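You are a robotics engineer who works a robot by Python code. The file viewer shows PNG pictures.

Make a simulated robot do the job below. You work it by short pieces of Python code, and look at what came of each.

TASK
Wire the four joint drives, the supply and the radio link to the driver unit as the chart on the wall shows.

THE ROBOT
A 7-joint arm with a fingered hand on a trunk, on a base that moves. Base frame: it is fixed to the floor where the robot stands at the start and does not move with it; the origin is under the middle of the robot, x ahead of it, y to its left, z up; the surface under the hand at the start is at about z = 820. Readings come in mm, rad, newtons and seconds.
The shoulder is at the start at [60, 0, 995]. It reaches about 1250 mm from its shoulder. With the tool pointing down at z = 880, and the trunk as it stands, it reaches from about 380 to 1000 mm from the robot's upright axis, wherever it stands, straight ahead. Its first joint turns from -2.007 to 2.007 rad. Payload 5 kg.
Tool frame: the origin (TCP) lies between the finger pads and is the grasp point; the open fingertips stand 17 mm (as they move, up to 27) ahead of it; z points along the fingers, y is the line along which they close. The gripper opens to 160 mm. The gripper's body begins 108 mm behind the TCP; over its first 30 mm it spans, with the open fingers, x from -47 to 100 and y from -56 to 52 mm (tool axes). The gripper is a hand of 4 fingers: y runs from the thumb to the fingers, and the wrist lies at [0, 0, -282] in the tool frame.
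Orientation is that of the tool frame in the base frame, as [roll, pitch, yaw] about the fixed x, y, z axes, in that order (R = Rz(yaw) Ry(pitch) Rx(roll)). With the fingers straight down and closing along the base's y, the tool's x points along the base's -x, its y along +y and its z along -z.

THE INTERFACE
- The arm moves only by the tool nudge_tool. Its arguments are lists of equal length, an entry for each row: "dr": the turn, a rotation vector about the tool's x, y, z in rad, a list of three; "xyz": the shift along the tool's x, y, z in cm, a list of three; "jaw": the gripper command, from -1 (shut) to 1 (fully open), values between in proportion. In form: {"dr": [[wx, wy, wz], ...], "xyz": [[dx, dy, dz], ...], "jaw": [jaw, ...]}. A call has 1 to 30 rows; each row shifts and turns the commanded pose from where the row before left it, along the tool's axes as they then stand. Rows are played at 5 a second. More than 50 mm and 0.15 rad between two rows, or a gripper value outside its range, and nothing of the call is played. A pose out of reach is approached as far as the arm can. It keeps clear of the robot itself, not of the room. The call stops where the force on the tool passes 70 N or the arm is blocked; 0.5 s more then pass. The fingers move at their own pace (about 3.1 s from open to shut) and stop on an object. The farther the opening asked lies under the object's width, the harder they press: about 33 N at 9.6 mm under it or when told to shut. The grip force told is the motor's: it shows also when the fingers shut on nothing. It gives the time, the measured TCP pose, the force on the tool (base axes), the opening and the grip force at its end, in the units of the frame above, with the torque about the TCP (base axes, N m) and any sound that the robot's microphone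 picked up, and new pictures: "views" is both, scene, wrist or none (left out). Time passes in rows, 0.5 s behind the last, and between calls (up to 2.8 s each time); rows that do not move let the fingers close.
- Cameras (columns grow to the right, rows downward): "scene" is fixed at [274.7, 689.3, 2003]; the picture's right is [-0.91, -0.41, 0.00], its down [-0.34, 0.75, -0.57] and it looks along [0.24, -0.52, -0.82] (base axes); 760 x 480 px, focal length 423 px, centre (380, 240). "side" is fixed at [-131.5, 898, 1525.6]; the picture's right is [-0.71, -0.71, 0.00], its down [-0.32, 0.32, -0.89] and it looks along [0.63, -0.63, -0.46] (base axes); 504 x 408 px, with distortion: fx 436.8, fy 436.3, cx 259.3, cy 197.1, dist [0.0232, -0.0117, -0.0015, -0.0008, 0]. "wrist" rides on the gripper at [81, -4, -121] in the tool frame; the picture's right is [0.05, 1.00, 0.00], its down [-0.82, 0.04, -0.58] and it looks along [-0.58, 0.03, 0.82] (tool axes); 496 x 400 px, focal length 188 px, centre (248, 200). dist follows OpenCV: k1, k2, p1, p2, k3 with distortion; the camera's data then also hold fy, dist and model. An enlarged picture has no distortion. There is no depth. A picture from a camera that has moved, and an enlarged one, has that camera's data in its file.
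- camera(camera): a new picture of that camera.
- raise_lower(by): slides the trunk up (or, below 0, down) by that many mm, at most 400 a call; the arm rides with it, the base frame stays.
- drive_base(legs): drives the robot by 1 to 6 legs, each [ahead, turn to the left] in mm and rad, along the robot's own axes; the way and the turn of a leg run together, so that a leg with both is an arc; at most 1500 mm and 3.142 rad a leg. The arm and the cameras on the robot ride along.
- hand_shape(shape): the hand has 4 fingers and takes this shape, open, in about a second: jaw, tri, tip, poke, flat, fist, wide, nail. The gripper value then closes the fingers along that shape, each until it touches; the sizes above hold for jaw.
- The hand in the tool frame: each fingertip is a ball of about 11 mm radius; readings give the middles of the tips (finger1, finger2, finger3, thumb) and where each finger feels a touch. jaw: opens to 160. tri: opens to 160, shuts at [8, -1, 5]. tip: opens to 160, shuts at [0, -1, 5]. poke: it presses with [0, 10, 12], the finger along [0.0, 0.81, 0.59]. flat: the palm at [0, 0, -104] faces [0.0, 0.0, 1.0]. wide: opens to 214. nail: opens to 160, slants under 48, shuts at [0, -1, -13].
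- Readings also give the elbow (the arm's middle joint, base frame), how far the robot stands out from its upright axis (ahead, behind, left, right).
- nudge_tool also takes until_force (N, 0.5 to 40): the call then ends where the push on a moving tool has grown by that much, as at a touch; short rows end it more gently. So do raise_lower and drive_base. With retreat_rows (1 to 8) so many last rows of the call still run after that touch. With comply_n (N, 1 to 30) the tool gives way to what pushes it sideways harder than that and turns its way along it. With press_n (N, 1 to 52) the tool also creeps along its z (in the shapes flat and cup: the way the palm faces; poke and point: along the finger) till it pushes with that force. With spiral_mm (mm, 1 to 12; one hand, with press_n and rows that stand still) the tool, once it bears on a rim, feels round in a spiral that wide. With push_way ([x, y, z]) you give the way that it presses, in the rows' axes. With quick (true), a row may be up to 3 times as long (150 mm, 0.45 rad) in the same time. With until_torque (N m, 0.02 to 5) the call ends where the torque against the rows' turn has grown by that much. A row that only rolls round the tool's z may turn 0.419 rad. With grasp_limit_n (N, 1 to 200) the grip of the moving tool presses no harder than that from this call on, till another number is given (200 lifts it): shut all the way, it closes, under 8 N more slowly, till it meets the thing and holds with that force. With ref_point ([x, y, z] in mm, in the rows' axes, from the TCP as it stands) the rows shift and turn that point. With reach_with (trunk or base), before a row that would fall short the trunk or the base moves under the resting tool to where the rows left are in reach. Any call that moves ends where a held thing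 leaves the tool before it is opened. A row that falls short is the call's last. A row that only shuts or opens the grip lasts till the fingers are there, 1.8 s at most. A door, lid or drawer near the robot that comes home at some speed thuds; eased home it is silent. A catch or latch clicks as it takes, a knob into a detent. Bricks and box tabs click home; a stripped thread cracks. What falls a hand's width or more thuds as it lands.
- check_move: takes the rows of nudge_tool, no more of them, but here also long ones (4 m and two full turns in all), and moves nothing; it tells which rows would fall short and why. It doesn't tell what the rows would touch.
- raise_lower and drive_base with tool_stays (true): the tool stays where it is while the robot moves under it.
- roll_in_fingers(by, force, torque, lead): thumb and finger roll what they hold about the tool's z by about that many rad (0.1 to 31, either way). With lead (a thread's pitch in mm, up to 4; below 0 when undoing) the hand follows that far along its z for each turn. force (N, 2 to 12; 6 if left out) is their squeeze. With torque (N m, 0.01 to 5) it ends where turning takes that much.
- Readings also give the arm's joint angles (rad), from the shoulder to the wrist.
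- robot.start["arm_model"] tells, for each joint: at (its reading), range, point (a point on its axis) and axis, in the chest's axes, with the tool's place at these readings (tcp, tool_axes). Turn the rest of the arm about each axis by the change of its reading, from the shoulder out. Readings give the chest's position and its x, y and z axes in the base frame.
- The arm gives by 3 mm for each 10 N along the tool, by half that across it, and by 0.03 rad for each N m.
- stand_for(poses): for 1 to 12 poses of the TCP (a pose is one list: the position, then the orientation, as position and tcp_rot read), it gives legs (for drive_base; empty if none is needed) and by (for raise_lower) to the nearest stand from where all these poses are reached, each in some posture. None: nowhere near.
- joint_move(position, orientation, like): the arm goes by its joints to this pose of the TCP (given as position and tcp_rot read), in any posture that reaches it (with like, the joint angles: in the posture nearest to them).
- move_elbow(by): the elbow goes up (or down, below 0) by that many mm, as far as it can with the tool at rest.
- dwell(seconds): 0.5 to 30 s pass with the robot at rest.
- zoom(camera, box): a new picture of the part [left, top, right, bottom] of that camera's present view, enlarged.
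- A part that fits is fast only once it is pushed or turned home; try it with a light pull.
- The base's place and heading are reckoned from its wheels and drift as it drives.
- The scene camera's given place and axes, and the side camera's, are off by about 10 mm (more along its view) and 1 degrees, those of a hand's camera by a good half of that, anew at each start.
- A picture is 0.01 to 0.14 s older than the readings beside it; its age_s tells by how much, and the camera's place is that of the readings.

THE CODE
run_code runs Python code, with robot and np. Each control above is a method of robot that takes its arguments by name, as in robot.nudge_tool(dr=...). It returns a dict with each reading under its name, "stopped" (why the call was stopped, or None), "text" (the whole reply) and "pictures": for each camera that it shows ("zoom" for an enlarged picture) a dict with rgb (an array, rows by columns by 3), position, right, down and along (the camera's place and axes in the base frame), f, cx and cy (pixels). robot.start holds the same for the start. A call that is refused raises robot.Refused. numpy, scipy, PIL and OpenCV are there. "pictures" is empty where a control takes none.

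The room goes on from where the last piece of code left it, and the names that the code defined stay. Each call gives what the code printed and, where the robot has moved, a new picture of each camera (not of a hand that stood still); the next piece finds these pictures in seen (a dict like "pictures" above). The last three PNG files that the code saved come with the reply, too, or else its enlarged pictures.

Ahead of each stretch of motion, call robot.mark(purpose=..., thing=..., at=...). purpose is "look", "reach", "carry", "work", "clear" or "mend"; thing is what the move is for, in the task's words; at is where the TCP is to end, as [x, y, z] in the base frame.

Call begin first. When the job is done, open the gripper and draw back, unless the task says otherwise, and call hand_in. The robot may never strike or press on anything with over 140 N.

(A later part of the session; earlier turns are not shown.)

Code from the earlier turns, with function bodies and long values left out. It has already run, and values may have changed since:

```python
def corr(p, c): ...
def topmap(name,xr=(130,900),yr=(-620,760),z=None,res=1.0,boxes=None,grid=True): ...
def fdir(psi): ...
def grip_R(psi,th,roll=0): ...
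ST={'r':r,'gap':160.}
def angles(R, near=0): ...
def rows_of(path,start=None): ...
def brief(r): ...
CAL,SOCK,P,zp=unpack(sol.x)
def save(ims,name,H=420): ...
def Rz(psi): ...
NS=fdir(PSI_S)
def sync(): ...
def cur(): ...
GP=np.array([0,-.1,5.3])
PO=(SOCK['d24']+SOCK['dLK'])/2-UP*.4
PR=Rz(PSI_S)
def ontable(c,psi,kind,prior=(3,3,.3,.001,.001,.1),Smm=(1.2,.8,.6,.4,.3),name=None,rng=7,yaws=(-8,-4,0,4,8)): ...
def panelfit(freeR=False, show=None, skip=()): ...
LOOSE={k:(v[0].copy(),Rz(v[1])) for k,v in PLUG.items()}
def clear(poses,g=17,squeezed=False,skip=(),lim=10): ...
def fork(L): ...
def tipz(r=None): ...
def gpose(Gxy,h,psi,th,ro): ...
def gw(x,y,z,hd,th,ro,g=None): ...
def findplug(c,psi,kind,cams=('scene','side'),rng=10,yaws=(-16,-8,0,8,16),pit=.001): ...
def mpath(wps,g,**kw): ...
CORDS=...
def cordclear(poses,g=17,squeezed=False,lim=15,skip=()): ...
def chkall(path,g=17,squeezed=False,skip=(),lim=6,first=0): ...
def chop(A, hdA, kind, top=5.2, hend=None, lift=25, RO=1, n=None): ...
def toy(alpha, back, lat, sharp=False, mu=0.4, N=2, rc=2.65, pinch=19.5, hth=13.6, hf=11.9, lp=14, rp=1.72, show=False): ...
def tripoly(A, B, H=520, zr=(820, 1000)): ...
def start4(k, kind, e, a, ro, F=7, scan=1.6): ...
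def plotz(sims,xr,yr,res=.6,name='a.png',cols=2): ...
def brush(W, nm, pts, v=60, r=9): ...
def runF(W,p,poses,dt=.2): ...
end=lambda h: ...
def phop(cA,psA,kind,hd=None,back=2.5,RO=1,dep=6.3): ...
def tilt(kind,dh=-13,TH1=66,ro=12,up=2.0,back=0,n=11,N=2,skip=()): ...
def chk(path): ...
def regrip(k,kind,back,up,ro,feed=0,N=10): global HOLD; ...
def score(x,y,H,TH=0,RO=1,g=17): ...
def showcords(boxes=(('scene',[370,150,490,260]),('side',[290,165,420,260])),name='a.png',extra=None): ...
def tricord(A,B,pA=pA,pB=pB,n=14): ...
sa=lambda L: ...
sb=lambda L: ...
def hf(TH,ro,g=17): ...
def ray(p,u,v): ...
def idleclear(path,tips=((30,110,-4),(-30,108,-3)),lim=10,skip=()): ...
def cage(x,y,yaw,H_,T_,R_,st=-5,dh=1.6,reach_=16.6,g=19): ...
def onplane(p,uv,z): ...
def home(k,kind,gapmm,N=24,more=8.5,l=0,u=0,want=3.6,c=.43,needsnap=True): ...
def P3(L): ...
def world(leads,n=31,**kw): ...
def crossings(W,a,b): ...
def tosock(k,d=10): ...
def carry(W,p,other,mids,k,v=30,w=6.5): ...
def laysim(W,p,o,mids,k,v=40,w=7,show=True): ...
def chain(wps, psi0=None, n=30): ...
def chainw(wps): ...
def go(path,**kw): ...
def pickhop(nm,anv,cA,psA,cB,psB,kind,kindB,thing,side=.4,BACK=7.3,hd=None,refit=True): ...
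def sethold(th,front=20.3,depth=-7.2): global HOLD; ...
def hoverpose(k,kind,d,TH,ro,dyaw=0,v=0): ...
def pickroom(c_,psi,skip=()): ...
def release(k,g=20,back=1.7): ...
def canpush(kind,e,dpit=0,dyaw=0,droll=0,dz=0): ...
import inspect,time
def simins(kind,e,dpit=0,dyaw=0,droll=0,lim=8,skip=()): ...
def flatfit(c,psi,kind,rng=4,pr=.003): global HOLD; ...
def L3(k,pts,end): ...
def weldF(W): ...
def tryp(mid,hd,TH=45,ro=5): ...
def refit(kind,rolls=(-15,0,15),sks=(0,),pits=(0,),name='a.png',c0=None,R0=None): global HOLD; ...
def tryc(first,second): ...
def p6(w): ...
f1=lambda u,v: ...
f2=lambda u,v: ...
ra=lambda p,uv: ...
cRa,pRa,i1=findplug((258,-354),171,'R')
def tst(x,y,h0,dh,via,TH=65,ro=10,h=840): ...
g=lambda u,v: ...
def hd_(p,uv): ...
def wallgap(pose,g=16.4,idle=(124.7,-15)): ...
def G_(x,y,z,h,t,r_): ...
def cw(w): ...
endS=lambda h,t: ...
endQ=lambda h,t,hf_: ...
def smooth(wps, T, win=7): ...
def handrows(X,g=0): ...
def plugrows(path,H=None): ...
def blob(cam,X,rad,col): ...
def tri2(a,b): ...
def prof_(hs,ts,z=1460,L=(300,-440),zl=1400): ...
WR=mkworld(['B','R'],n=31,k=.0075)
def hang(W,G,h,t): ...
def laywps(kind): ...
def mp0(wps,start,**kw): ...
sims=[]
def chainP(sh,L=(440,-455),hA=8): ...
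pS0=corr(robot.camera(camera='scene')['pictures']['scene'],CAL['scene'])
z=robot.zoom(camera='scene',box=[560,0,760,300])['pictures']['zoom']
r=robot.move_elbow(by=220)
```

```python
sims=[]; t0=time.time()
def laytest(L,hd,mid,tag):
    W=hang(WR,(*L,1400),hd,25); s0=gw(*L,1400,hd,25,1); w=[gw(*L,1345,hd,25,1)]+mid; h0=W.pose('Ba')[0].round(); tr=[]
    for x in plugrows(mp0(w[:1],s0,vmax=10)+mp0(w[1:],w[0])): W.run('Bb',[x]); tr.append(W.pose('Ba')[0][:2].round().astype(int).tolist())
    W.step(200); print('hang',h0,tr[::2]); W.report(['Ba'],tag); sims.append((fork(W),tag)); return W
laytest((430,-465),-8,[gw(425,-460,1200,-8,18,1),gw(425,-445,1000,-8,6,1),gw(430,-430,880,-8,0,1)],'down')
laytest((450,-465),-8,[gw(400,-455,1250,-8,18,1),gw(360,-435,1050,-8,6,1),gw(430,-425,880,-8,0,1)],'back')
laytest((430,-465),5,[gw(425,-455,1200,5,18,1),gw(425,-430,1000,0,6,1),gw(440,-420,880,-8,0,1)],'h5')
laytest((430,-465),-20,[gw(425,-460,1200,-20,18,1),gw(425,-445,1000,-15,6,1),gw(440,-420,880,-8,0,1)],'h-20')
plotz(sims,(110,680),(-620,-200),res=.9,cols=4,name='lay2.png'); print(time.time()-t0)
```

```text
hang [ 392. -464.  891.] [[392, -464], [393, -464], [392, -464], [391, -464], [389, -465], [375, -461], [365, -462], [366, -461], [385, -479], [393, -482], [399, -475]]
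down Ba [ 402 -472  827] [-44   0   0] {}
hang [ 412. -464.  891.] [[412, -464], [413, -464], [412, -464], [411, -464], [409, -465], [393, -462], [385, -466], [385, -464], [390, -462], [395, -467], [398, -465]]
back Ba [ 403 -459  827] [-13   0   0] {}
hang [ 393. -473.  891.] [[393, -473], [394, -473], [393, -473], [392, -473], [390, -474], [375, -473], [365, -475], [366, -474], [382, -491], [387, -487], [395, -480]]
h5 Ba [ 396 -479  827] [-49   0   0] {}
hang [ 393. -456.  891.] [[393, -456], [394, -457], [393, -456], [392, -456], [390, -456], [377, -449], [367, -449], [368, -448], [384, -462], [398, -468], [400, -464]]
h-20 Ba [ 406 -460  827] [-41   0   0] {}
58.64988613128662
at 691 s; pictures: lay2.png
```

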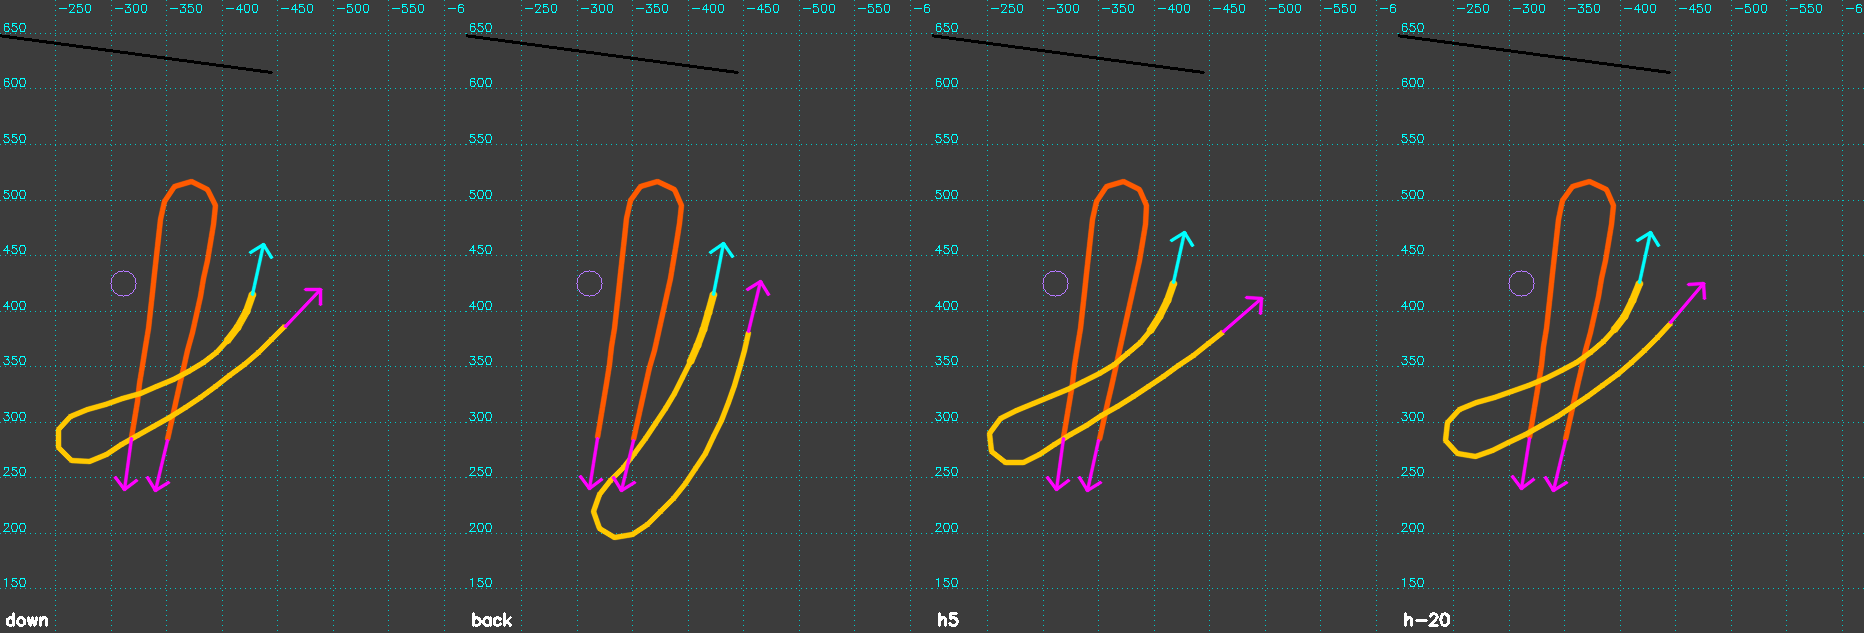

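```python
P_,R_=ST['cmd']; G1=P_+R_@GP; Lx,Ly=495,-490
def transit(ts,hs,T=24):
    X=smooth([(*G1,95,45,1),(625,600,1515,hs[0],ts[0],1),(580,280,1522,hs[1],ts[1],1),(530,-100,1522,hs[2],ts[2],1),(500,-380,1490,hs[3],ts[3],1),(Lx,Ly,1425,-8,22,1)],T); return handrows(X)
for ts,hs in (((36,22,15,20),(85,58,25,0)),((32,15,10,18),(85,58,25,0)),((40,30,22,22),(83,52,20,-2))):
    path=transit(ts,hs); rows=rows_of(path,ST['cmd'])
    print(len(path),np.linalg.norm(rows['xyz'],axis=1).max().round(2),np.linalg.norm(rows['dr'],axis=1).max().round(3),robot.check_move(**rows)['text'][:200])
print([ (p[0]+p[1]@GP).round().astype(int).tolist() for p in path[:10]])
for cam,X in (('scene',(600,690,930)),('side',(600,690,930))): pass
```

```text
30 5.23 0.089 every row is in reach
fingertips at the last pose, as now bent (base frame): [[506.0, -587.0, 1439.0], [490.0, -503.0, 1425.0], [450.0, -580.0, 1417.0], [493.0, -476.0, 1427.0]]
30 5.23 0.1 every row is in reach
fingertips at the last pose, as now bent (base frame): [[506.0, -587.0, 1439.0], [491.0, -503.0, 1425.0], [451.0, -580.0, 1417.0], [494.0, -476.0, 1427.0]]
30 5.23 0.092 every row is in reach
fingertips at the last pose, as now bent (base frame): [[506.0, -586.0, 1439.0], [490.0, -503.0, 1425.0], [450.0, -580.0, 1417.0], [493.0, -476.0, 1427.0]]
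[[619, 713, 1466], [620, 700, 1473], [620, 679, 1481], [621, 652, 1489], [620, 617, 1497], [618, 574, 1505], [615, 524, 1514], [610, 473, 1518], [603, 422, 1520], [595, 370, 1521]]
at 694 s; pictures: scene, wrist, side
```

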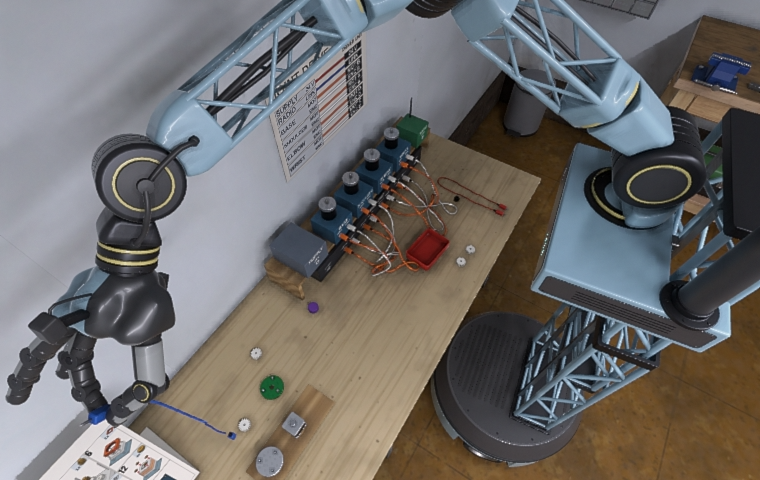

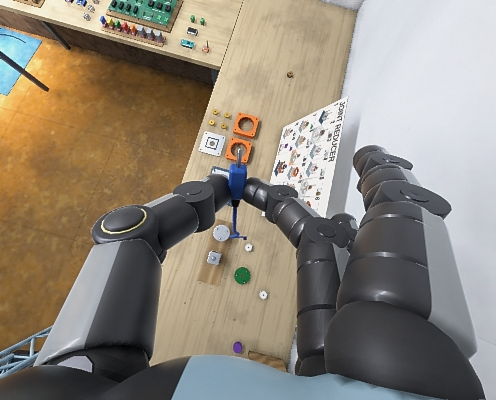

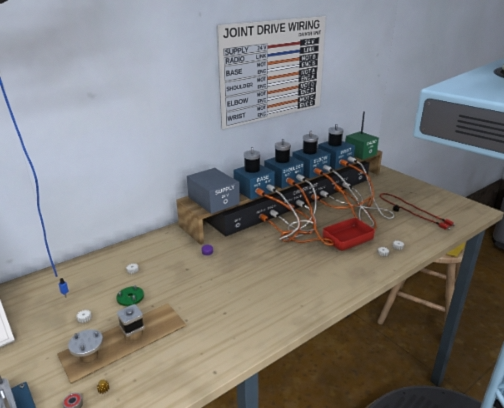

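```python
path=transit((36,22,15,20),(85,58,25,0))
r=go(path,quick=True,grasp_limit_n=10)
obs=[]
for i in range(3):
    a_=blob('scene',(460,-490,880),130,'B'); b_=blob('side',(460,-490,880),130,'B'); print(tri2(a_,b_))
save([a_[0]['rgb'],b_[0]['rgb']],'a.png',420)
```

```text
30 rows: every row is in reach
t 705.8 P [ 489.3 -488.9 1430.8] ang [-7.8 21.9  1. ] F [-0.1, -0.2, -0.5] T [-0.02, -0.01, 0.02] gap 6.3 grip 9.6 stop None
    fingertips: [[30.4, 94.4, 5.2], [-0.2, 13.1, 6.3], [-29.9, 94.5, 4.3], [0.0, -14.3, 4.0]]
    touch: [-, [0.4, 7.6, 4.9], -, [-0.1, -6.1, 3.7]]
    joint angles: [1.82, 1.545, 2.037, 1.927, 1.646, -1.632, -1.311]
    elbow: [-34.1, -493.6, 1493.0]
    joints allow a turn about the tool's z of: [0.0, -1.571]
    off aim [-3.91  0.34 -0.27] [-0.11 -0.    0.12]
(array([ 451.8718, -494.1018,  911.4856]), np.float64(6.948553274599047))
(array([ 433.8552, -481.1933,  918.0391]), np.float64(2.9609045028547416))
(array([ 426.6578, -478.7081,  919.3751]), np.float64(1.797272357587546))
at 706 s; pictures: scene, wrist, side, a.png
```

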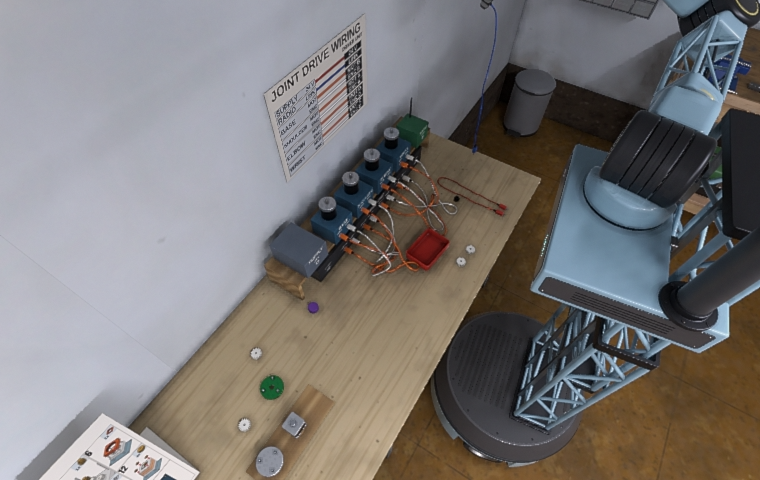

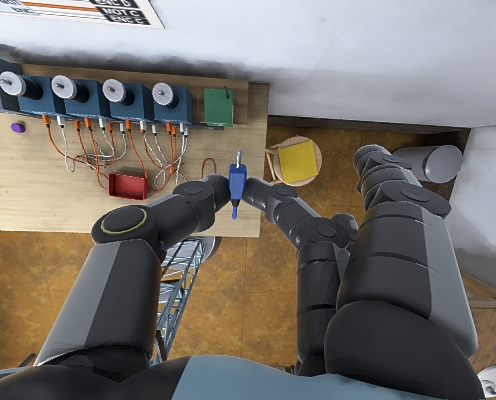

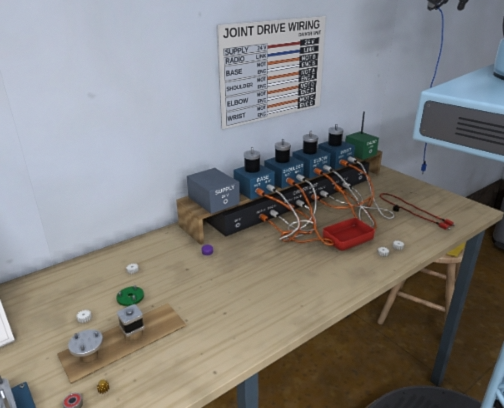

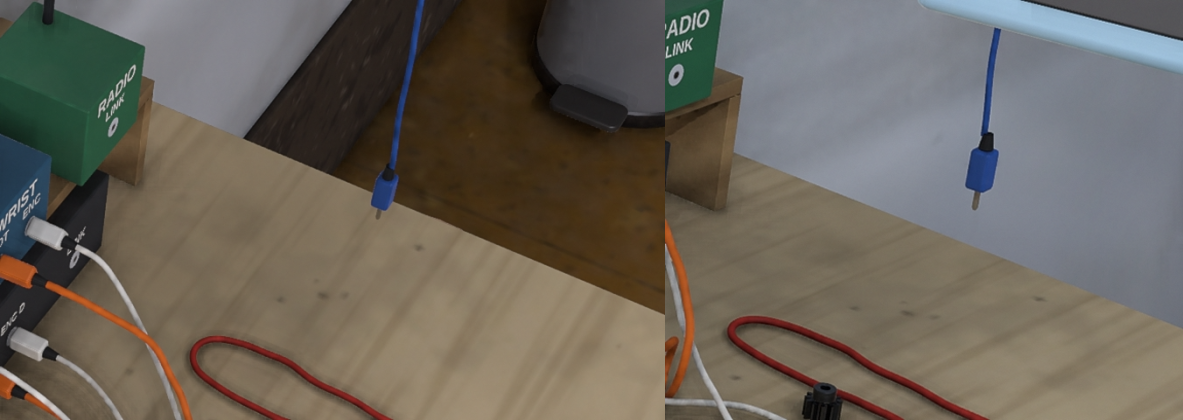

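```python
r=robot.move_elbow(by=400); ST['r']=r; sync(); brief(r); print(cur()[0]-ST['cmd'][0])
def downchain(L=(450,-490)):
    a=[gw(495,-490,1345,-8,22,1),gw(440,-485,1250,-8,17,1),gw(395,-470,1050,-8,6,1),gw(450,-460,880,-8,0,1),gw(*L,840,-8,0,1),gw(*L,840,-14,33,7),gw(*L,840,-20,65,10),gw(590,-397,844,-10,57,22)]
    return a
print(cw(downchain()))
```

```text
t 708.7 P [ 489.1 -489.1 1430.9] ang [-7.9 21.9  1.1] F [-0.6, -0.6, -0.5] T [-0.01, -0.03, 0.0] gap 6.2 grip 10.2 stop None
    fingertips: [[30.4, 94.4, 5.2], [-0.2, 13.1, 6.3], [-29.9, 94.5, 4.3], [0.0, -14.3, 4.0]]
    touch: [-, [-0.4, 6.8, 5.5], -, [-0.3, -6.0, 3.2]]
    joint angles: [1.82, 1.545, 2.037, 1.927, 1.646, -1.632, -1.311]
    elbow: [-34.1, -493.6, 1493.0]
    out of reach, approached as far as the arm can: row 1
[-3.9186  0.3392 -0.2699]
would fall short: row 2, 3, 4, 5, 6, 7, 8 (row 2: the arm would meet the robot's body; short by 43.0 mm and 0.035 rad; another posture of the arm reaches the la
at 709 s; pictures: scene, wrist, side
```

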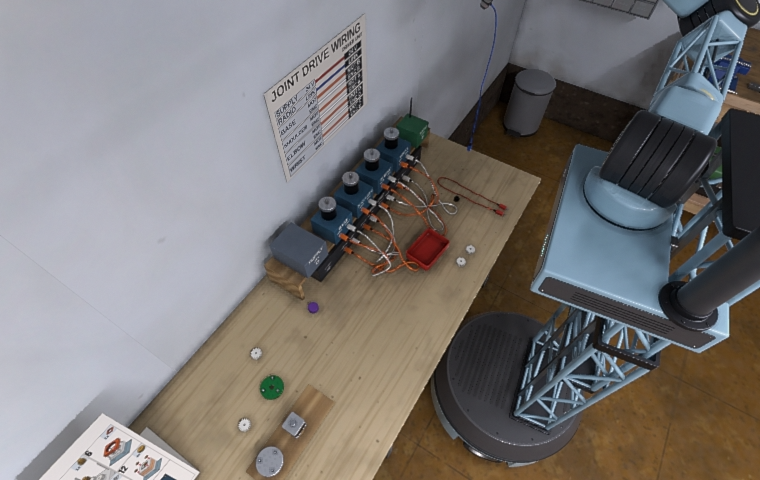

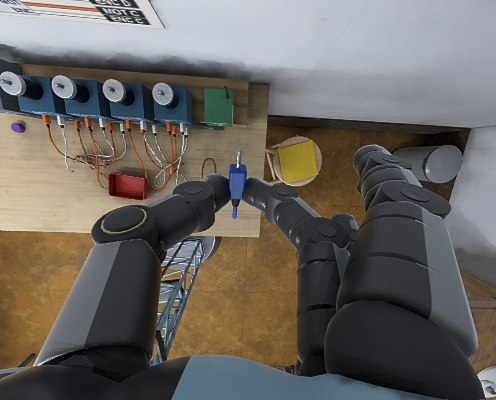

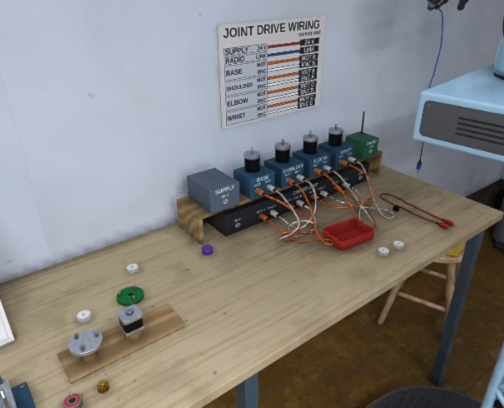

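```python
ST['cmd']=(ST['cmd'][0]+np.array([-4,0,0]),ST['cmd'][1])
w=[gw(505,-492,1372,-8,8,1),gw(508,-492,1345,-8,2,1),gw(505,-491,1305,-8,0,1)]
path=mpath(w[:1],0,vmax=24,ease=True)[:-1]+mp0(w[1:],w[0],vmax=11,ease=False); print(len(path)); t=chk(path); print(t)
if 'every' in t:
    r=go(path,grasp_limit_n=10)
    r=robot.move_elbow(by=380); ST['r']=r; sync(); brief(r)
    a_=blob('scene',(460,-490,850),130,'B'); b_=blob('side',(460,-490,850),130,'B'); print(tri2(a_,b_))
    save([a_[0]['rgb'],b_[0]['rgb']],'a.png',420)
```

```text
10
every row is in reach
10 rows: every row is in reach
t 711.2 P [ 506.1 -491.7 1310.7] ang [-8.2  0.1  0.9] F [-0.2, -1.3, -0.4] T [0.03, 0.0, 0.01] gap 6.2 grip 9.7 stop None
    fingertips: [[30.4, 94.4, 5.2], [-0.2, 13.1, 6.3], [-29.9, 94.5, 4.3], [0.0, -14.3, 4.0]]
    touch: [-, [-0.3, 6.7, 4.7], -, [-0.3, -6.4, 4.7]]
    joint angles: [1.663, 1.47, 1.74, 1.763, 1.688, -1.719, -1.314]
    elbow: [51.0, -497.9, 1521.2]
    joints allow a turn about the tool's z of: [4.363, -1.571]
    off aim [ 0.72 -0.44 -0.52] [ 0.04 -0.16 -0.16]
t 715.5 P [ 506.4 -491.9 1310.3] ang [-8.2  0.1  0.8] F [-1.2, 0.1, -1.4] T [-0.01, -0.06, -0.01] gap 6.2 grip 9.9 stop None
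    fingertips: [[30.4, 94.4, 5.2], [-0.2, 13.1, 6.3], [-29.9, 94.5, 4.3], [0.0, -14.3, 4.0]]
    touch: [-, [-0.3, 6.1, 5.2], -, [0.6, -5.7, 3.8]]
    joint angles: [1.215, 0.6, 0.532, 1.763, 2.744, -0.874, -1.932]
    elbow: [181.8, -285.1, 1853.3]
    out of reach, approached as far as the arm can: row 1
(array([ 447.7687, -478.6743,  842.5947]), np.float64(0.6107832748667907))
at 716 s; pictures: scene, wrist, side, a.png
```

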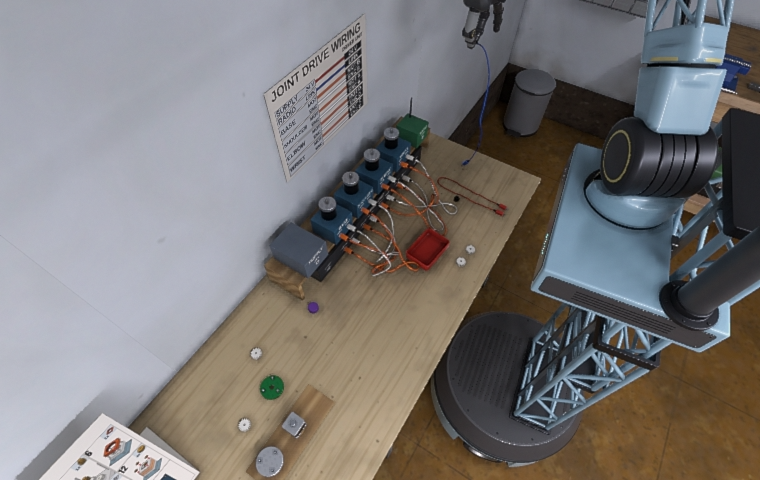

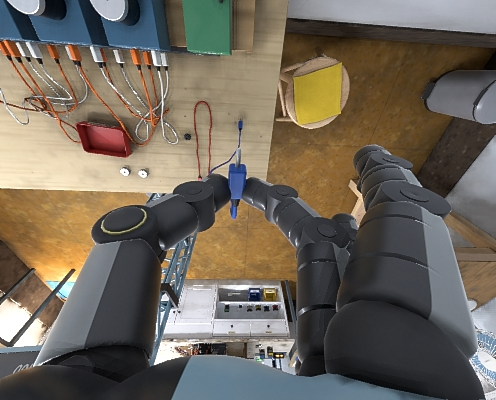

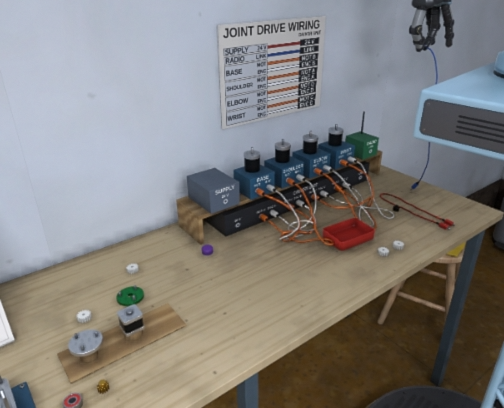

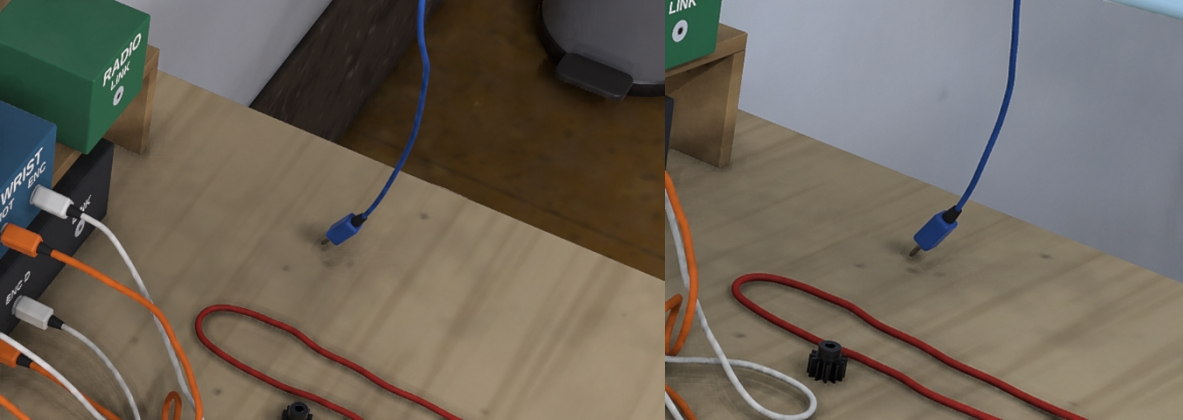

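```python
W=hang(WR,(495,-490,1425),-8,22)
for x in plugrows(mp0([gw(505,-492,1372,-8,8,1)],gw(495,-490,1425,-8,22,1),vmax=24)+mp0([gw(508,-492,1345,-8,2,1),gw(505,-491,1305,-8,0,1)],gw(505,-492,1372,-8,8,1),vmax=11)): W.run('Bb',[x])
W.step(500); W.report(['Ba']); print(W.line('B')[::3].round().astype(int).tolist()); WL=W
sims=[]
var={'a':[gw(440,-490,1220,-8,0,1),gw(385,-480,1040,-8,0,1),gw(430,-462,900,-8,0,1),gw(440,-455,872,-8,0,1)],
     'b':[gw(430,-505,1220,-4,0,1),gw(370,-505,1040,4,0,1),gw(420,-470,900,0,0,1),gw(440,-455,872,-8,0,1)],
     'c':[gw(450,-500,1200,0,0,1),gw(410,-500,1020,10,0,1),gw(435,-470,900,5,0,1),gw(440,-455,872,-4,0,1)]}
for k,w in var.items():
    path=mpath(w,0); W=fork(WL)
    for x in plugrows(path): W.run('Bb',[x])
    W.step(200); W.report(['Ba'],k); sims.append((W,k)); L=(450,-480)
    print('   ',cw(w+[gw(*L,840,-8,0,1),gw(*L,840,-14,33,7),gw(*L,840,-20,65,10),gw(590,-397,844,-10,57,22)]))
plotz(sims,(110,680),(-620,-200),res=.9,cols=3,name='lay3.png')
```

```text
Ba [ 450 -492  843] [  13   66 -170] {}
[[441, -494, 864], [430, -495, 912], [427, -490, 961], [425, -475, 1008], [427, -446, 1049], [432, -419, 1087], [435, -441, 1129], [437, -464, 1173], [444, -475, 1221], [457, -481, 1269], [490, -489, 1303]]
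a Ba [ 435 -475  827] [1 0 0] {}
    every row is in reach
b Ba [ 433 -470  827] [26  0  0] {}
    every row is in reach
c Ba [ 428 -474  827] [38  0  0] {}
    every row is in reach
at 716 s; pictures: scene, wrist, side, lay3.png
```

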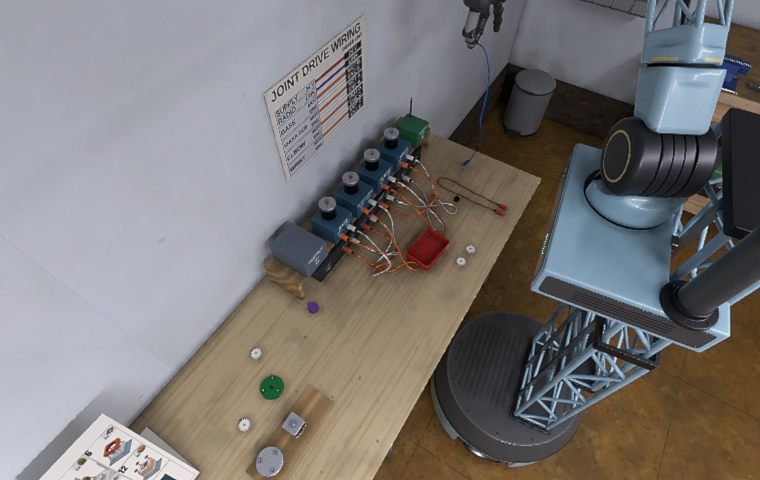

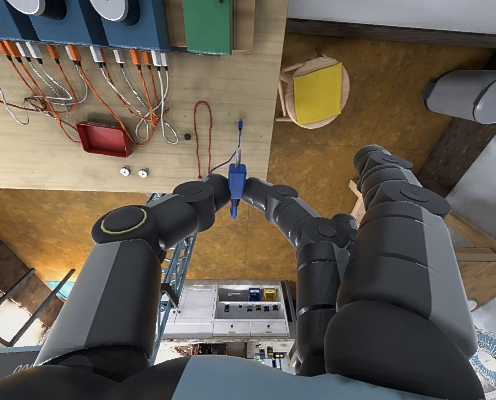

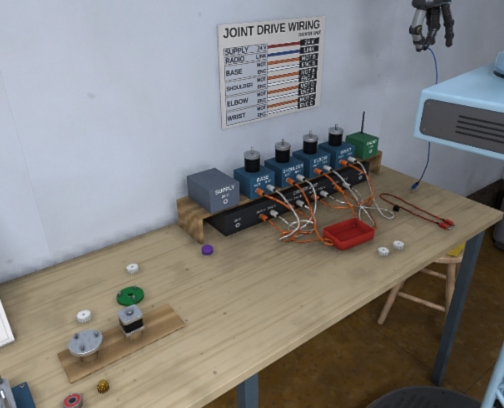

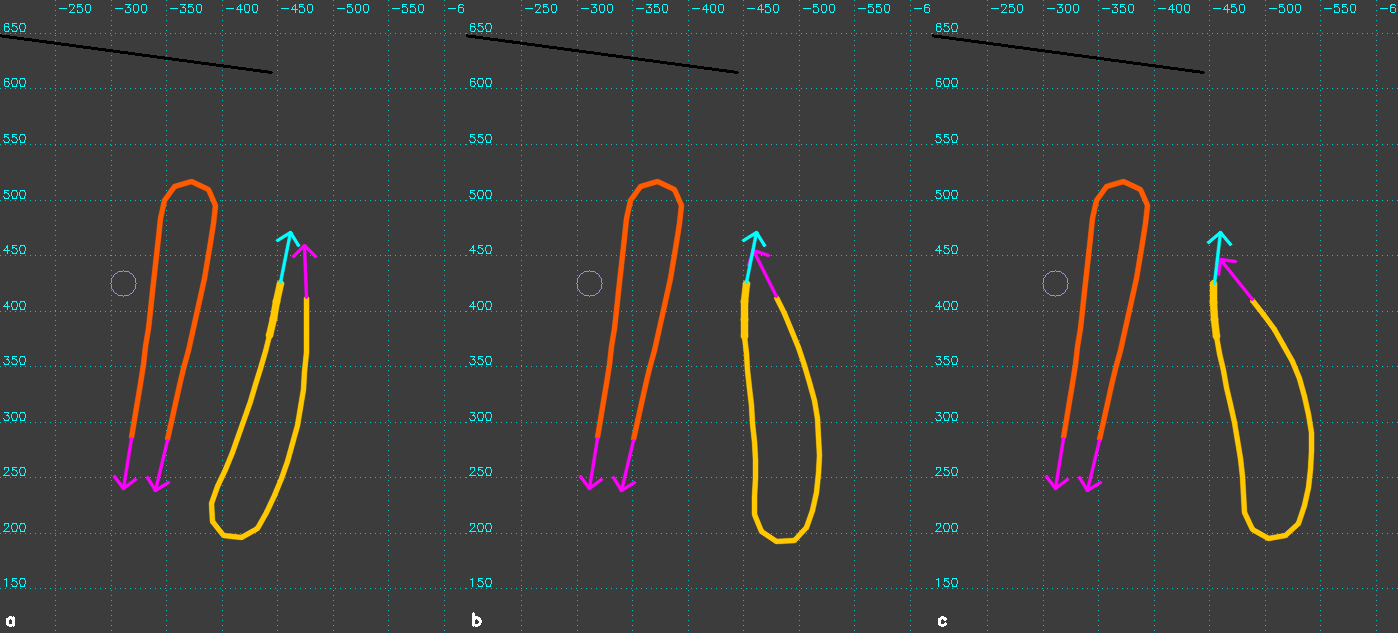

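```python
w=[gw(440,-485,1220,-8,0,1),gw(385,-473,1040,-8,0,1),gw(428,-455,900,-8,0,1),gw(438,-448,872,-8,0,1)]
path=mpath(w,0); chkall(path,g=10,squeezed=True,skip=('Ba',))
r=go(path,grasp_limit_n=10)
c1,R1=refit('B',rolls=(0,),pits=(0,),name=None)
im=topmap('a.png',(140,680),(-640,-220),res=.6)
```

```text
14 rows {} {}
14 rows: every row is in reach
t 718.8 P [ 437.3 -446.8  877.5] ang [-8.2 -0.1  0.9] F [0.3, -0.1, -0.5] T [-0.02, 0.0, 0.0] gap 6.2 grip 10.4 stop None
    fingertips: [[30.4, 94.4, 5.2], [-0.2, 13.1, 6.3], [-29.9, 94.5, 4.3], [0.0, -14.3, 4.0]]
    touch: [-, [-0.1, 7.6, 4.4], -, [-0.1, -5.8, 3.7]]
    joint angles: [1.005, 1.201, 0.176, 1.812, 2.178, -0.213, -1.419]
    elbow: [316.6, -401.6, 1604.4]
    joints allow a turn about the tool's z of: [4.887, -1.745]
    off aim [-0.4   1.01 -0.55] [-0.   -0.24 -0.12]
score 0.45 [ 444.4 -449.   869.7] [-10.2  -1.9   1. ] th -1.7 skew -2.2   over top: finger -4.8 thumb -3.8 | from front: 19.4 20.5
at 719 s; pictures: scene, wrist, side, a.png
```

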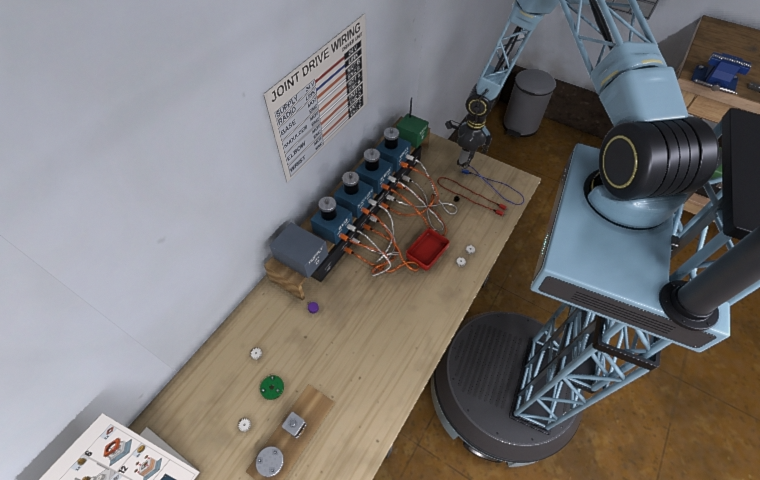

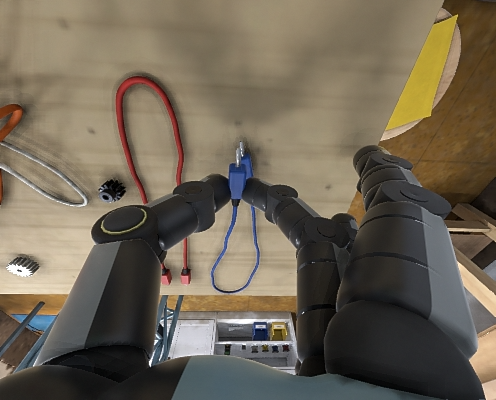

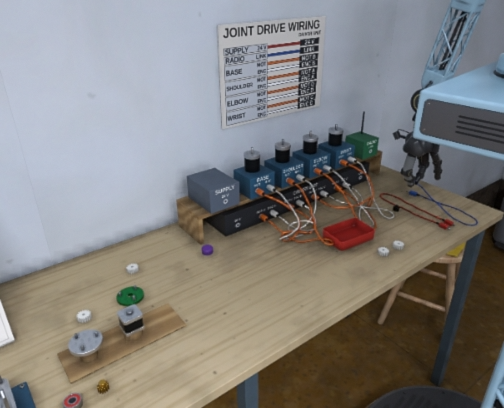

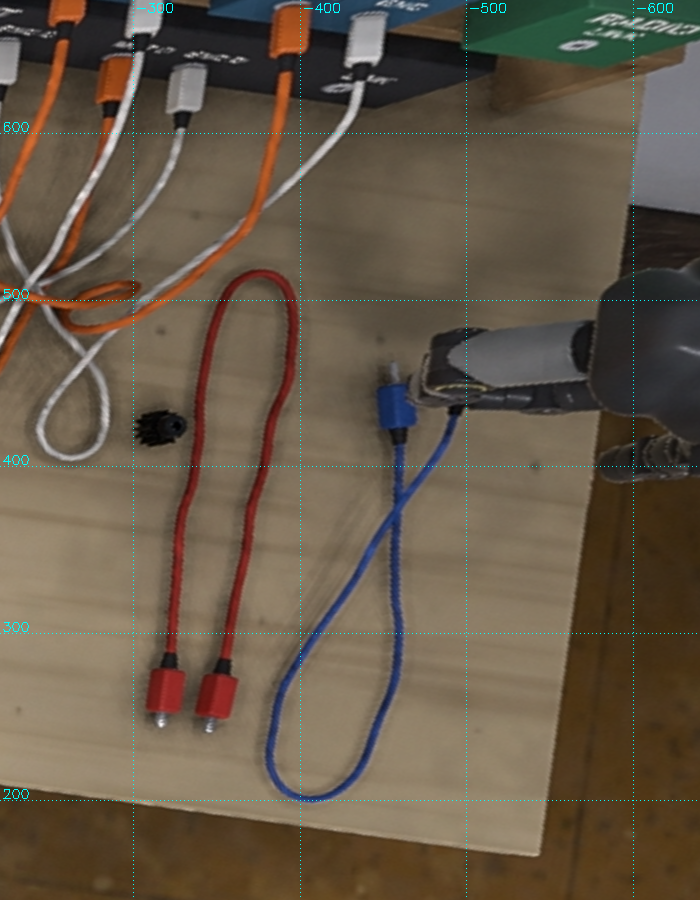

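```python
cB,psB,ib=findplug((437,-456),5,'B')
c_w,ps_w,iw=ontable(cB,psB,'B',rng=6)
cr,pr_,ir=ontable(cRa,pRa,'R',rng=8); print('red: wrist - fixed',(cr-cRa).round(1))
panelfit()
save(ib+[iw,ir],'a.png',380)
```

```text
found [ 435.8 -453.3  826.4] [ 3.4 -0.   0. ]
on table [ 433.99 -455.11  826.36] [ 3.7 -0.   0. ]
on table [ 261.99 -346.75  826.13] [166.1  -0.   -0. ]
red: wrist - fixed [-0.5 -1.5 -0.3]
numpy/_core/fromnumeric.py:3860: RuntimeWarning: Mean of empty slice.
  return _methods._mean(a, axis=axis, dtype=dtype,
numpy/_core/_methods.py:144: RuntimeWarning: invalid value encountered in scalar divide
  ret = ret.dtype.type(ret / rcount)
panel shift [0. 0. 0.] turn [0. 0. 0.] R 7.13
at 719 s; pictures: a.png
```

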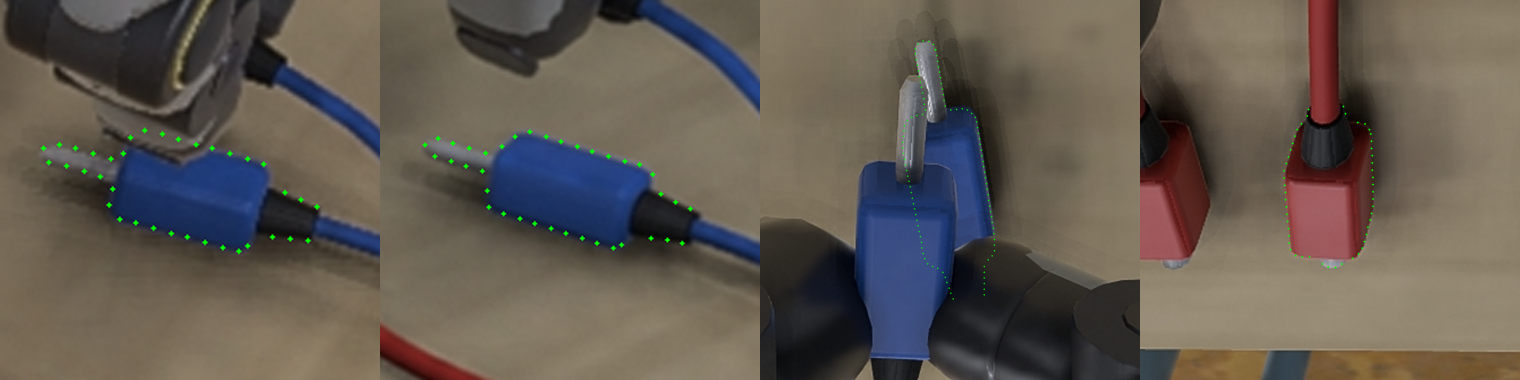

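```python
ST['pan']=(PO,PR); cB,psB=c_w,ps_w; LOOSE['Ba']=(cB,Rz(psB))
off=cur()[0]-ST['cmd'][0]; A=cB-fdir(psB)*2.0-off*.7; hd=psB+1; hend=18.4+(cB[2]-826.7)-off[2]*.7
G1=ST['cmd'][0]+ST['cmd'][1]@GP
path=[(*gpose(G1+(A-G1)*f_,h,-8+(hd+8)*f_,0,1),5) for f_,h in ((.3,47),(.75,37),(1,29),(1,hend+5.8),(1,hend+2.6),(1,hend),(1,hend))]
t=cw([(p[0],*angles(p[1]),5) for p in path[-1:]]+[gw(*A[:2],840,hd-6,33,7),gw(*A[:2],840,hd-12,66,11),gw(520,-430,880,-9,60,18),gw(580,-396,846,-10,57,22),gw(606,-399,846,-10,57,22)]); print(t)
if 'every' in t:
    robot.mark(purpose='carry',thing='blue lead, first plug: turn it in the pinch',at=[432,-455,843])
    r=go(path,grasp_limit_n=2.2); tipz(); ST['G']=(A,hd,0,1,hend)
    c1,R1=refit('B',rolls=(0,),pits=(0,))
```

```text
every row is in reach
7 rows: every row is in reach
t 720.7 P [ 432.4 -456.8  845.3] ang [4.4 0.2 1.2] F [0.1, 0.4, 1.5] T [0.01, -0.02, 0.01] gap 6.2 grip 2.0 stop None
    fingertips: [[29.9, 112.2, -5.6], [0.1, 13.7, 5.8], [-30.4, 113.5, -6.4], [0.5, -15.3, 4.0]]
    touch: [-, [-0.2, 6.7, 6.5], -, [-0.3, -6.8, 4.9]]
    joint angles: [1.031, 1.267, 0.187, 1.761, 2.054, -0.211, -1.546]
    elbow: [310.5, -413.5, 1571.3]
    joints allow a turn about the tool's z of: [5.236, -1.571]
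    off aim [ 1.83 -0.25  0.67] [-0.26 -0.17 -0.21]
   tip heights f1 32.6 f2 18.9 f3 33.3 thumb 20.1
score 0.58 [ 442. -457.  839.] [2.  0.5 0.1] th 0.7 skew -2.4   over top: finger -6.6 thumb -5.3 | from front: 20.2 21.6
at 721 s; pictures: scene, wrist, side, a.png
```

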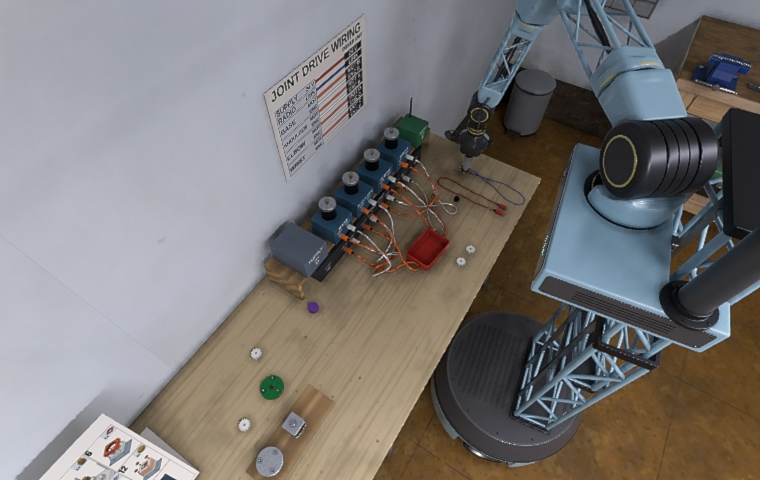

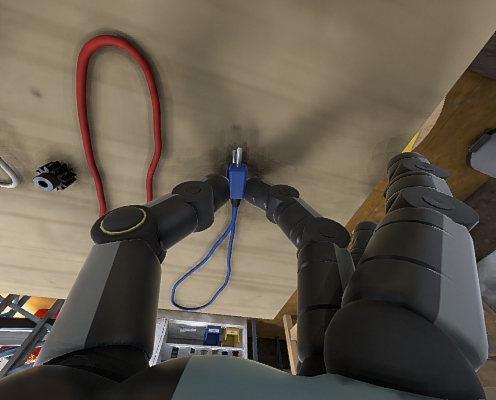

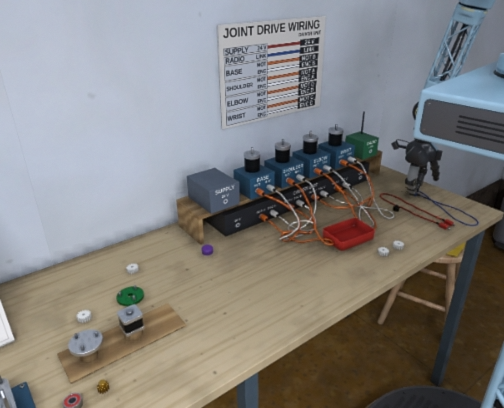

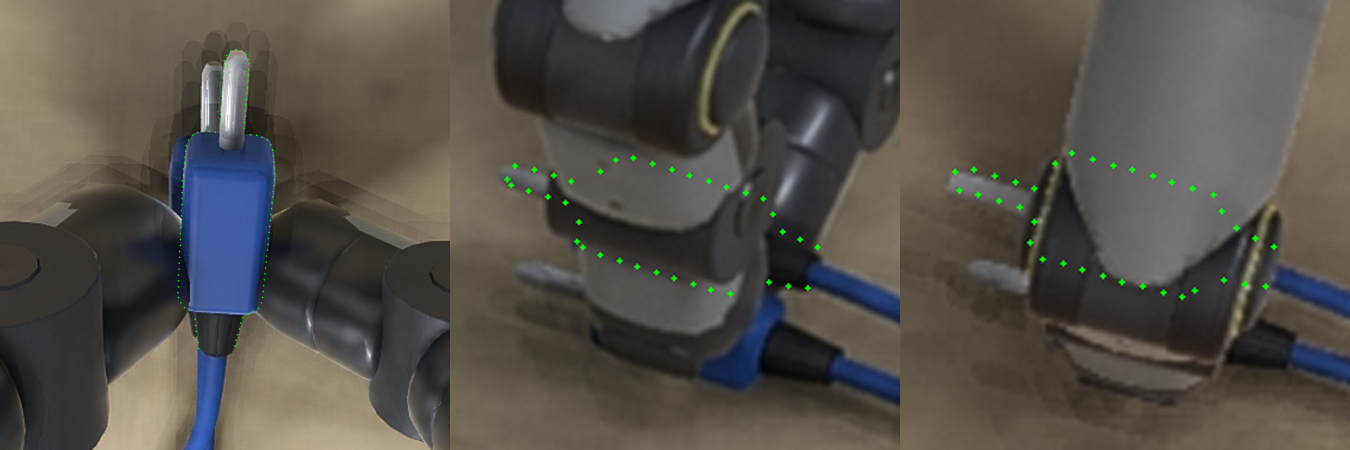

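```python
A,hd0,TH0,RO0,hh=ST['G']; ST['G']=(A+fdir(hd0+90)*1.0,hd0,TH0,RO0,hh)
cc,RR=tilt('B',dh=-12,TH1=67,ro=11,up=1.2,N=1.8,skip=('Ba',))
```

```text
{'table/tnail': 2.1, 'table/ttip': 4.1, 'table/tDIP': 3.9} {}
12 rows: every row is in reach
t 723.4 P [ 429.1 -453.9  843.5] ang [-7.4 66.9 10.8] F [0.2, 1.0, -0.5] T [-0.02, 0.01, -0.02] gap 5.8 grip 1.6 stop None
    fingertips: [[30.0, 115.6, -7.9], [0.5, 13.3, 7.1], [-29.7, 117.4, -9.1], [0.5, -15.3, 4.0]]
    touch: [-, [-1.0, 7.4, 5.9], -, [0.1, -6.0, 4.5]]
    joint angles: [1.114, 1.611, -0.136, 1.806, 2.258, 1.454, -1.911]
    elbow: [269.7, -445.5, 1404.0]
    joints allow a turn about the tool's z of: [4.189, -1.571]
    off aim [1.55 1.58 1.17] [0.15 0.09 0.07]
   tip heights f1 74.8 f2 23.1 f3 21.7 thumb 18.9
quick: score 0.57 th_eff 53.3   over top: finger -6.1 thumb -6.2 | from front: 21.1 21.7
plug [ 442.1 -454.9  842.3] [ -2.7 -13.5  -8.8] th_eff 52.8 skew 1.9   over top: finger -5.4 thumb -5.7 | from front: 21.4 22.0
at 723 s; pictures: scene, wrist, side, a.png
```

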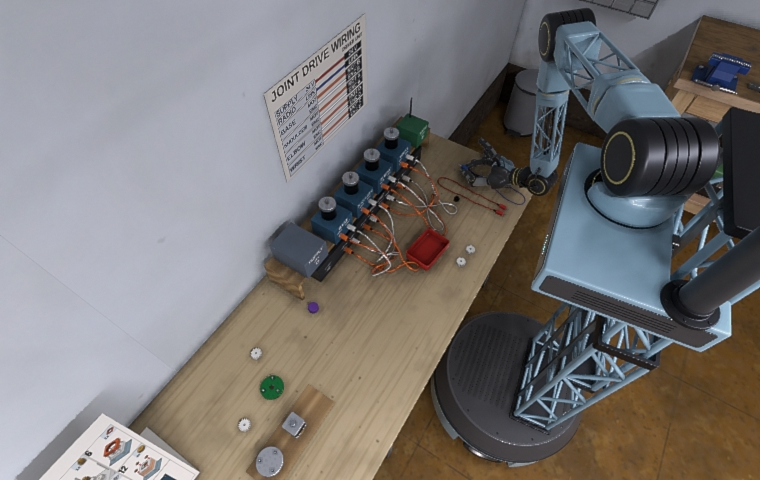

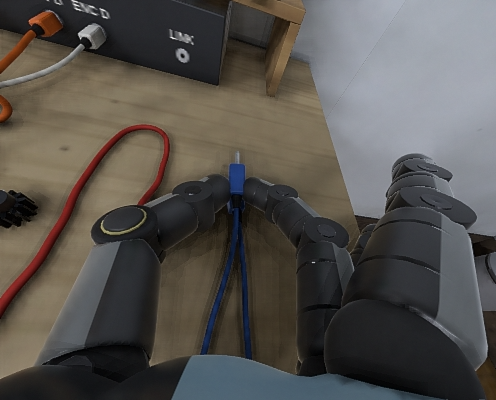

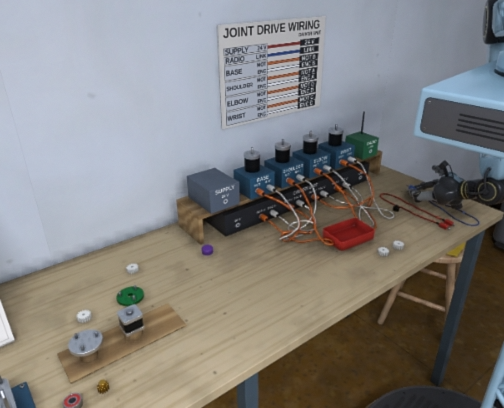

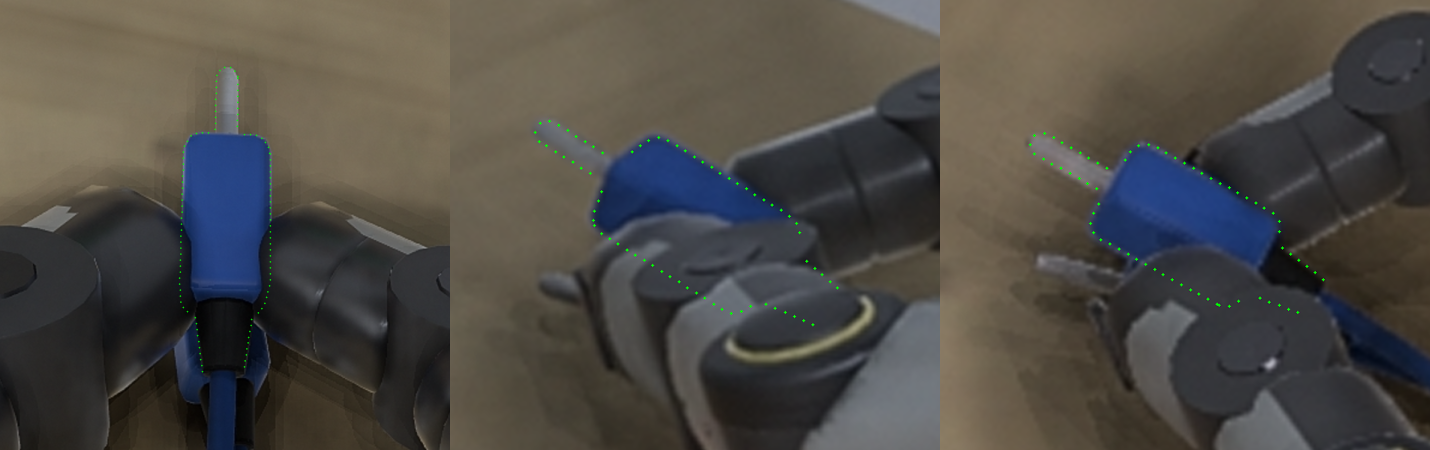

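```python
CORDS['Rloop']=np.array([[400,-372,822.6],[470,-392,822.6],[505,-393,822.6],[518,-373,822.6],[500,-352,822.6],[440,-338,822.6]])
for TH,ro,dy in ((53,12,-2),(53,12,-5),(53,16,-3),(53,20,-3),(55,10,-3)):
    hv=hoverpose('dLK','B',10,TH,ro,dy); Ps=[(hv[0]+NS*d,grip_R(*hv[1:4])) for d in (0,12,24)]
    print(TH,ro,dy,np.round(hv[1:4],1),clear(Ps,g=10,squeezed=True,lim=8),clear(Ps[2:],g=20,lim=8),cordclear(Ps,10,True,lim=8),cw([gw(480,-435,875,-8,60,12),hv,(hv[0]+NS*33,*hv[1:])])[:40])
```

```text
53 12 -2 [-9.8 53.  12. ] {'table/tnail': 7.3, 'driver/tnail': 5.6} {'table/tnail': 6.2, 'driver/tnail': 5.4} {'W2up/tprox': -1.9, 'W2up/tMCP': -1.3, 'W2up/tmid': 3.5} every row is in reach
53 12 -5 [-12.8  53.   12. ] {'table/tnail': 7.3, 'driver/tnail': 4.6} {'table/tnail': 6.2, 'driver/tnail': 4.2, 'driver/ttip': 7.6} {'W2up/tprox': -7.1, 'W2up/tMCP': -1.4, 'W2up/tmid': 2.7} every row is in reach
53 16 -3 [-10.8  53.   16. ] {'table/tnail': 6.3, 'driver/tnail': 5.3} {'table/tnail': 4.9, 'table/ttip': 6.8, 'driver/tnail': 5.0} {'W2up/tprox': -5.3, 'W2up/tMCP': 0.8, 'W2up/tmid': 5.3} every row is in reach
53 20 -3 [-10.8  53.   20. ] {'table/tnail': 5.3, 'table/ttip': 7.0, 'driver/tnail': 5.3, 'radio/f1': 4.8} {'table/tnail': 3.6, 'table/ttip': 5.3, 'driver/tnail': 5.0} {'W2up/tprox': -7.0, 'W2up/tMCP': 3.7} every row is in reach
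55 10 -3 [-10.8  55.   10. ] {'table/f3': 6.6, 'table/tnail': 6.8, 'driver/tnail': 5.2} {'table/tnail': 5.9, 'table/ttip': 7.9, 'driver/tnail': 4.9} {'W2up/tprox': -1.4, 'W2up/tMCP': -1.0, 'W2up/tmid': 3.8} every row is in reach
at 723 s; pictures: scene, wrist, side
```

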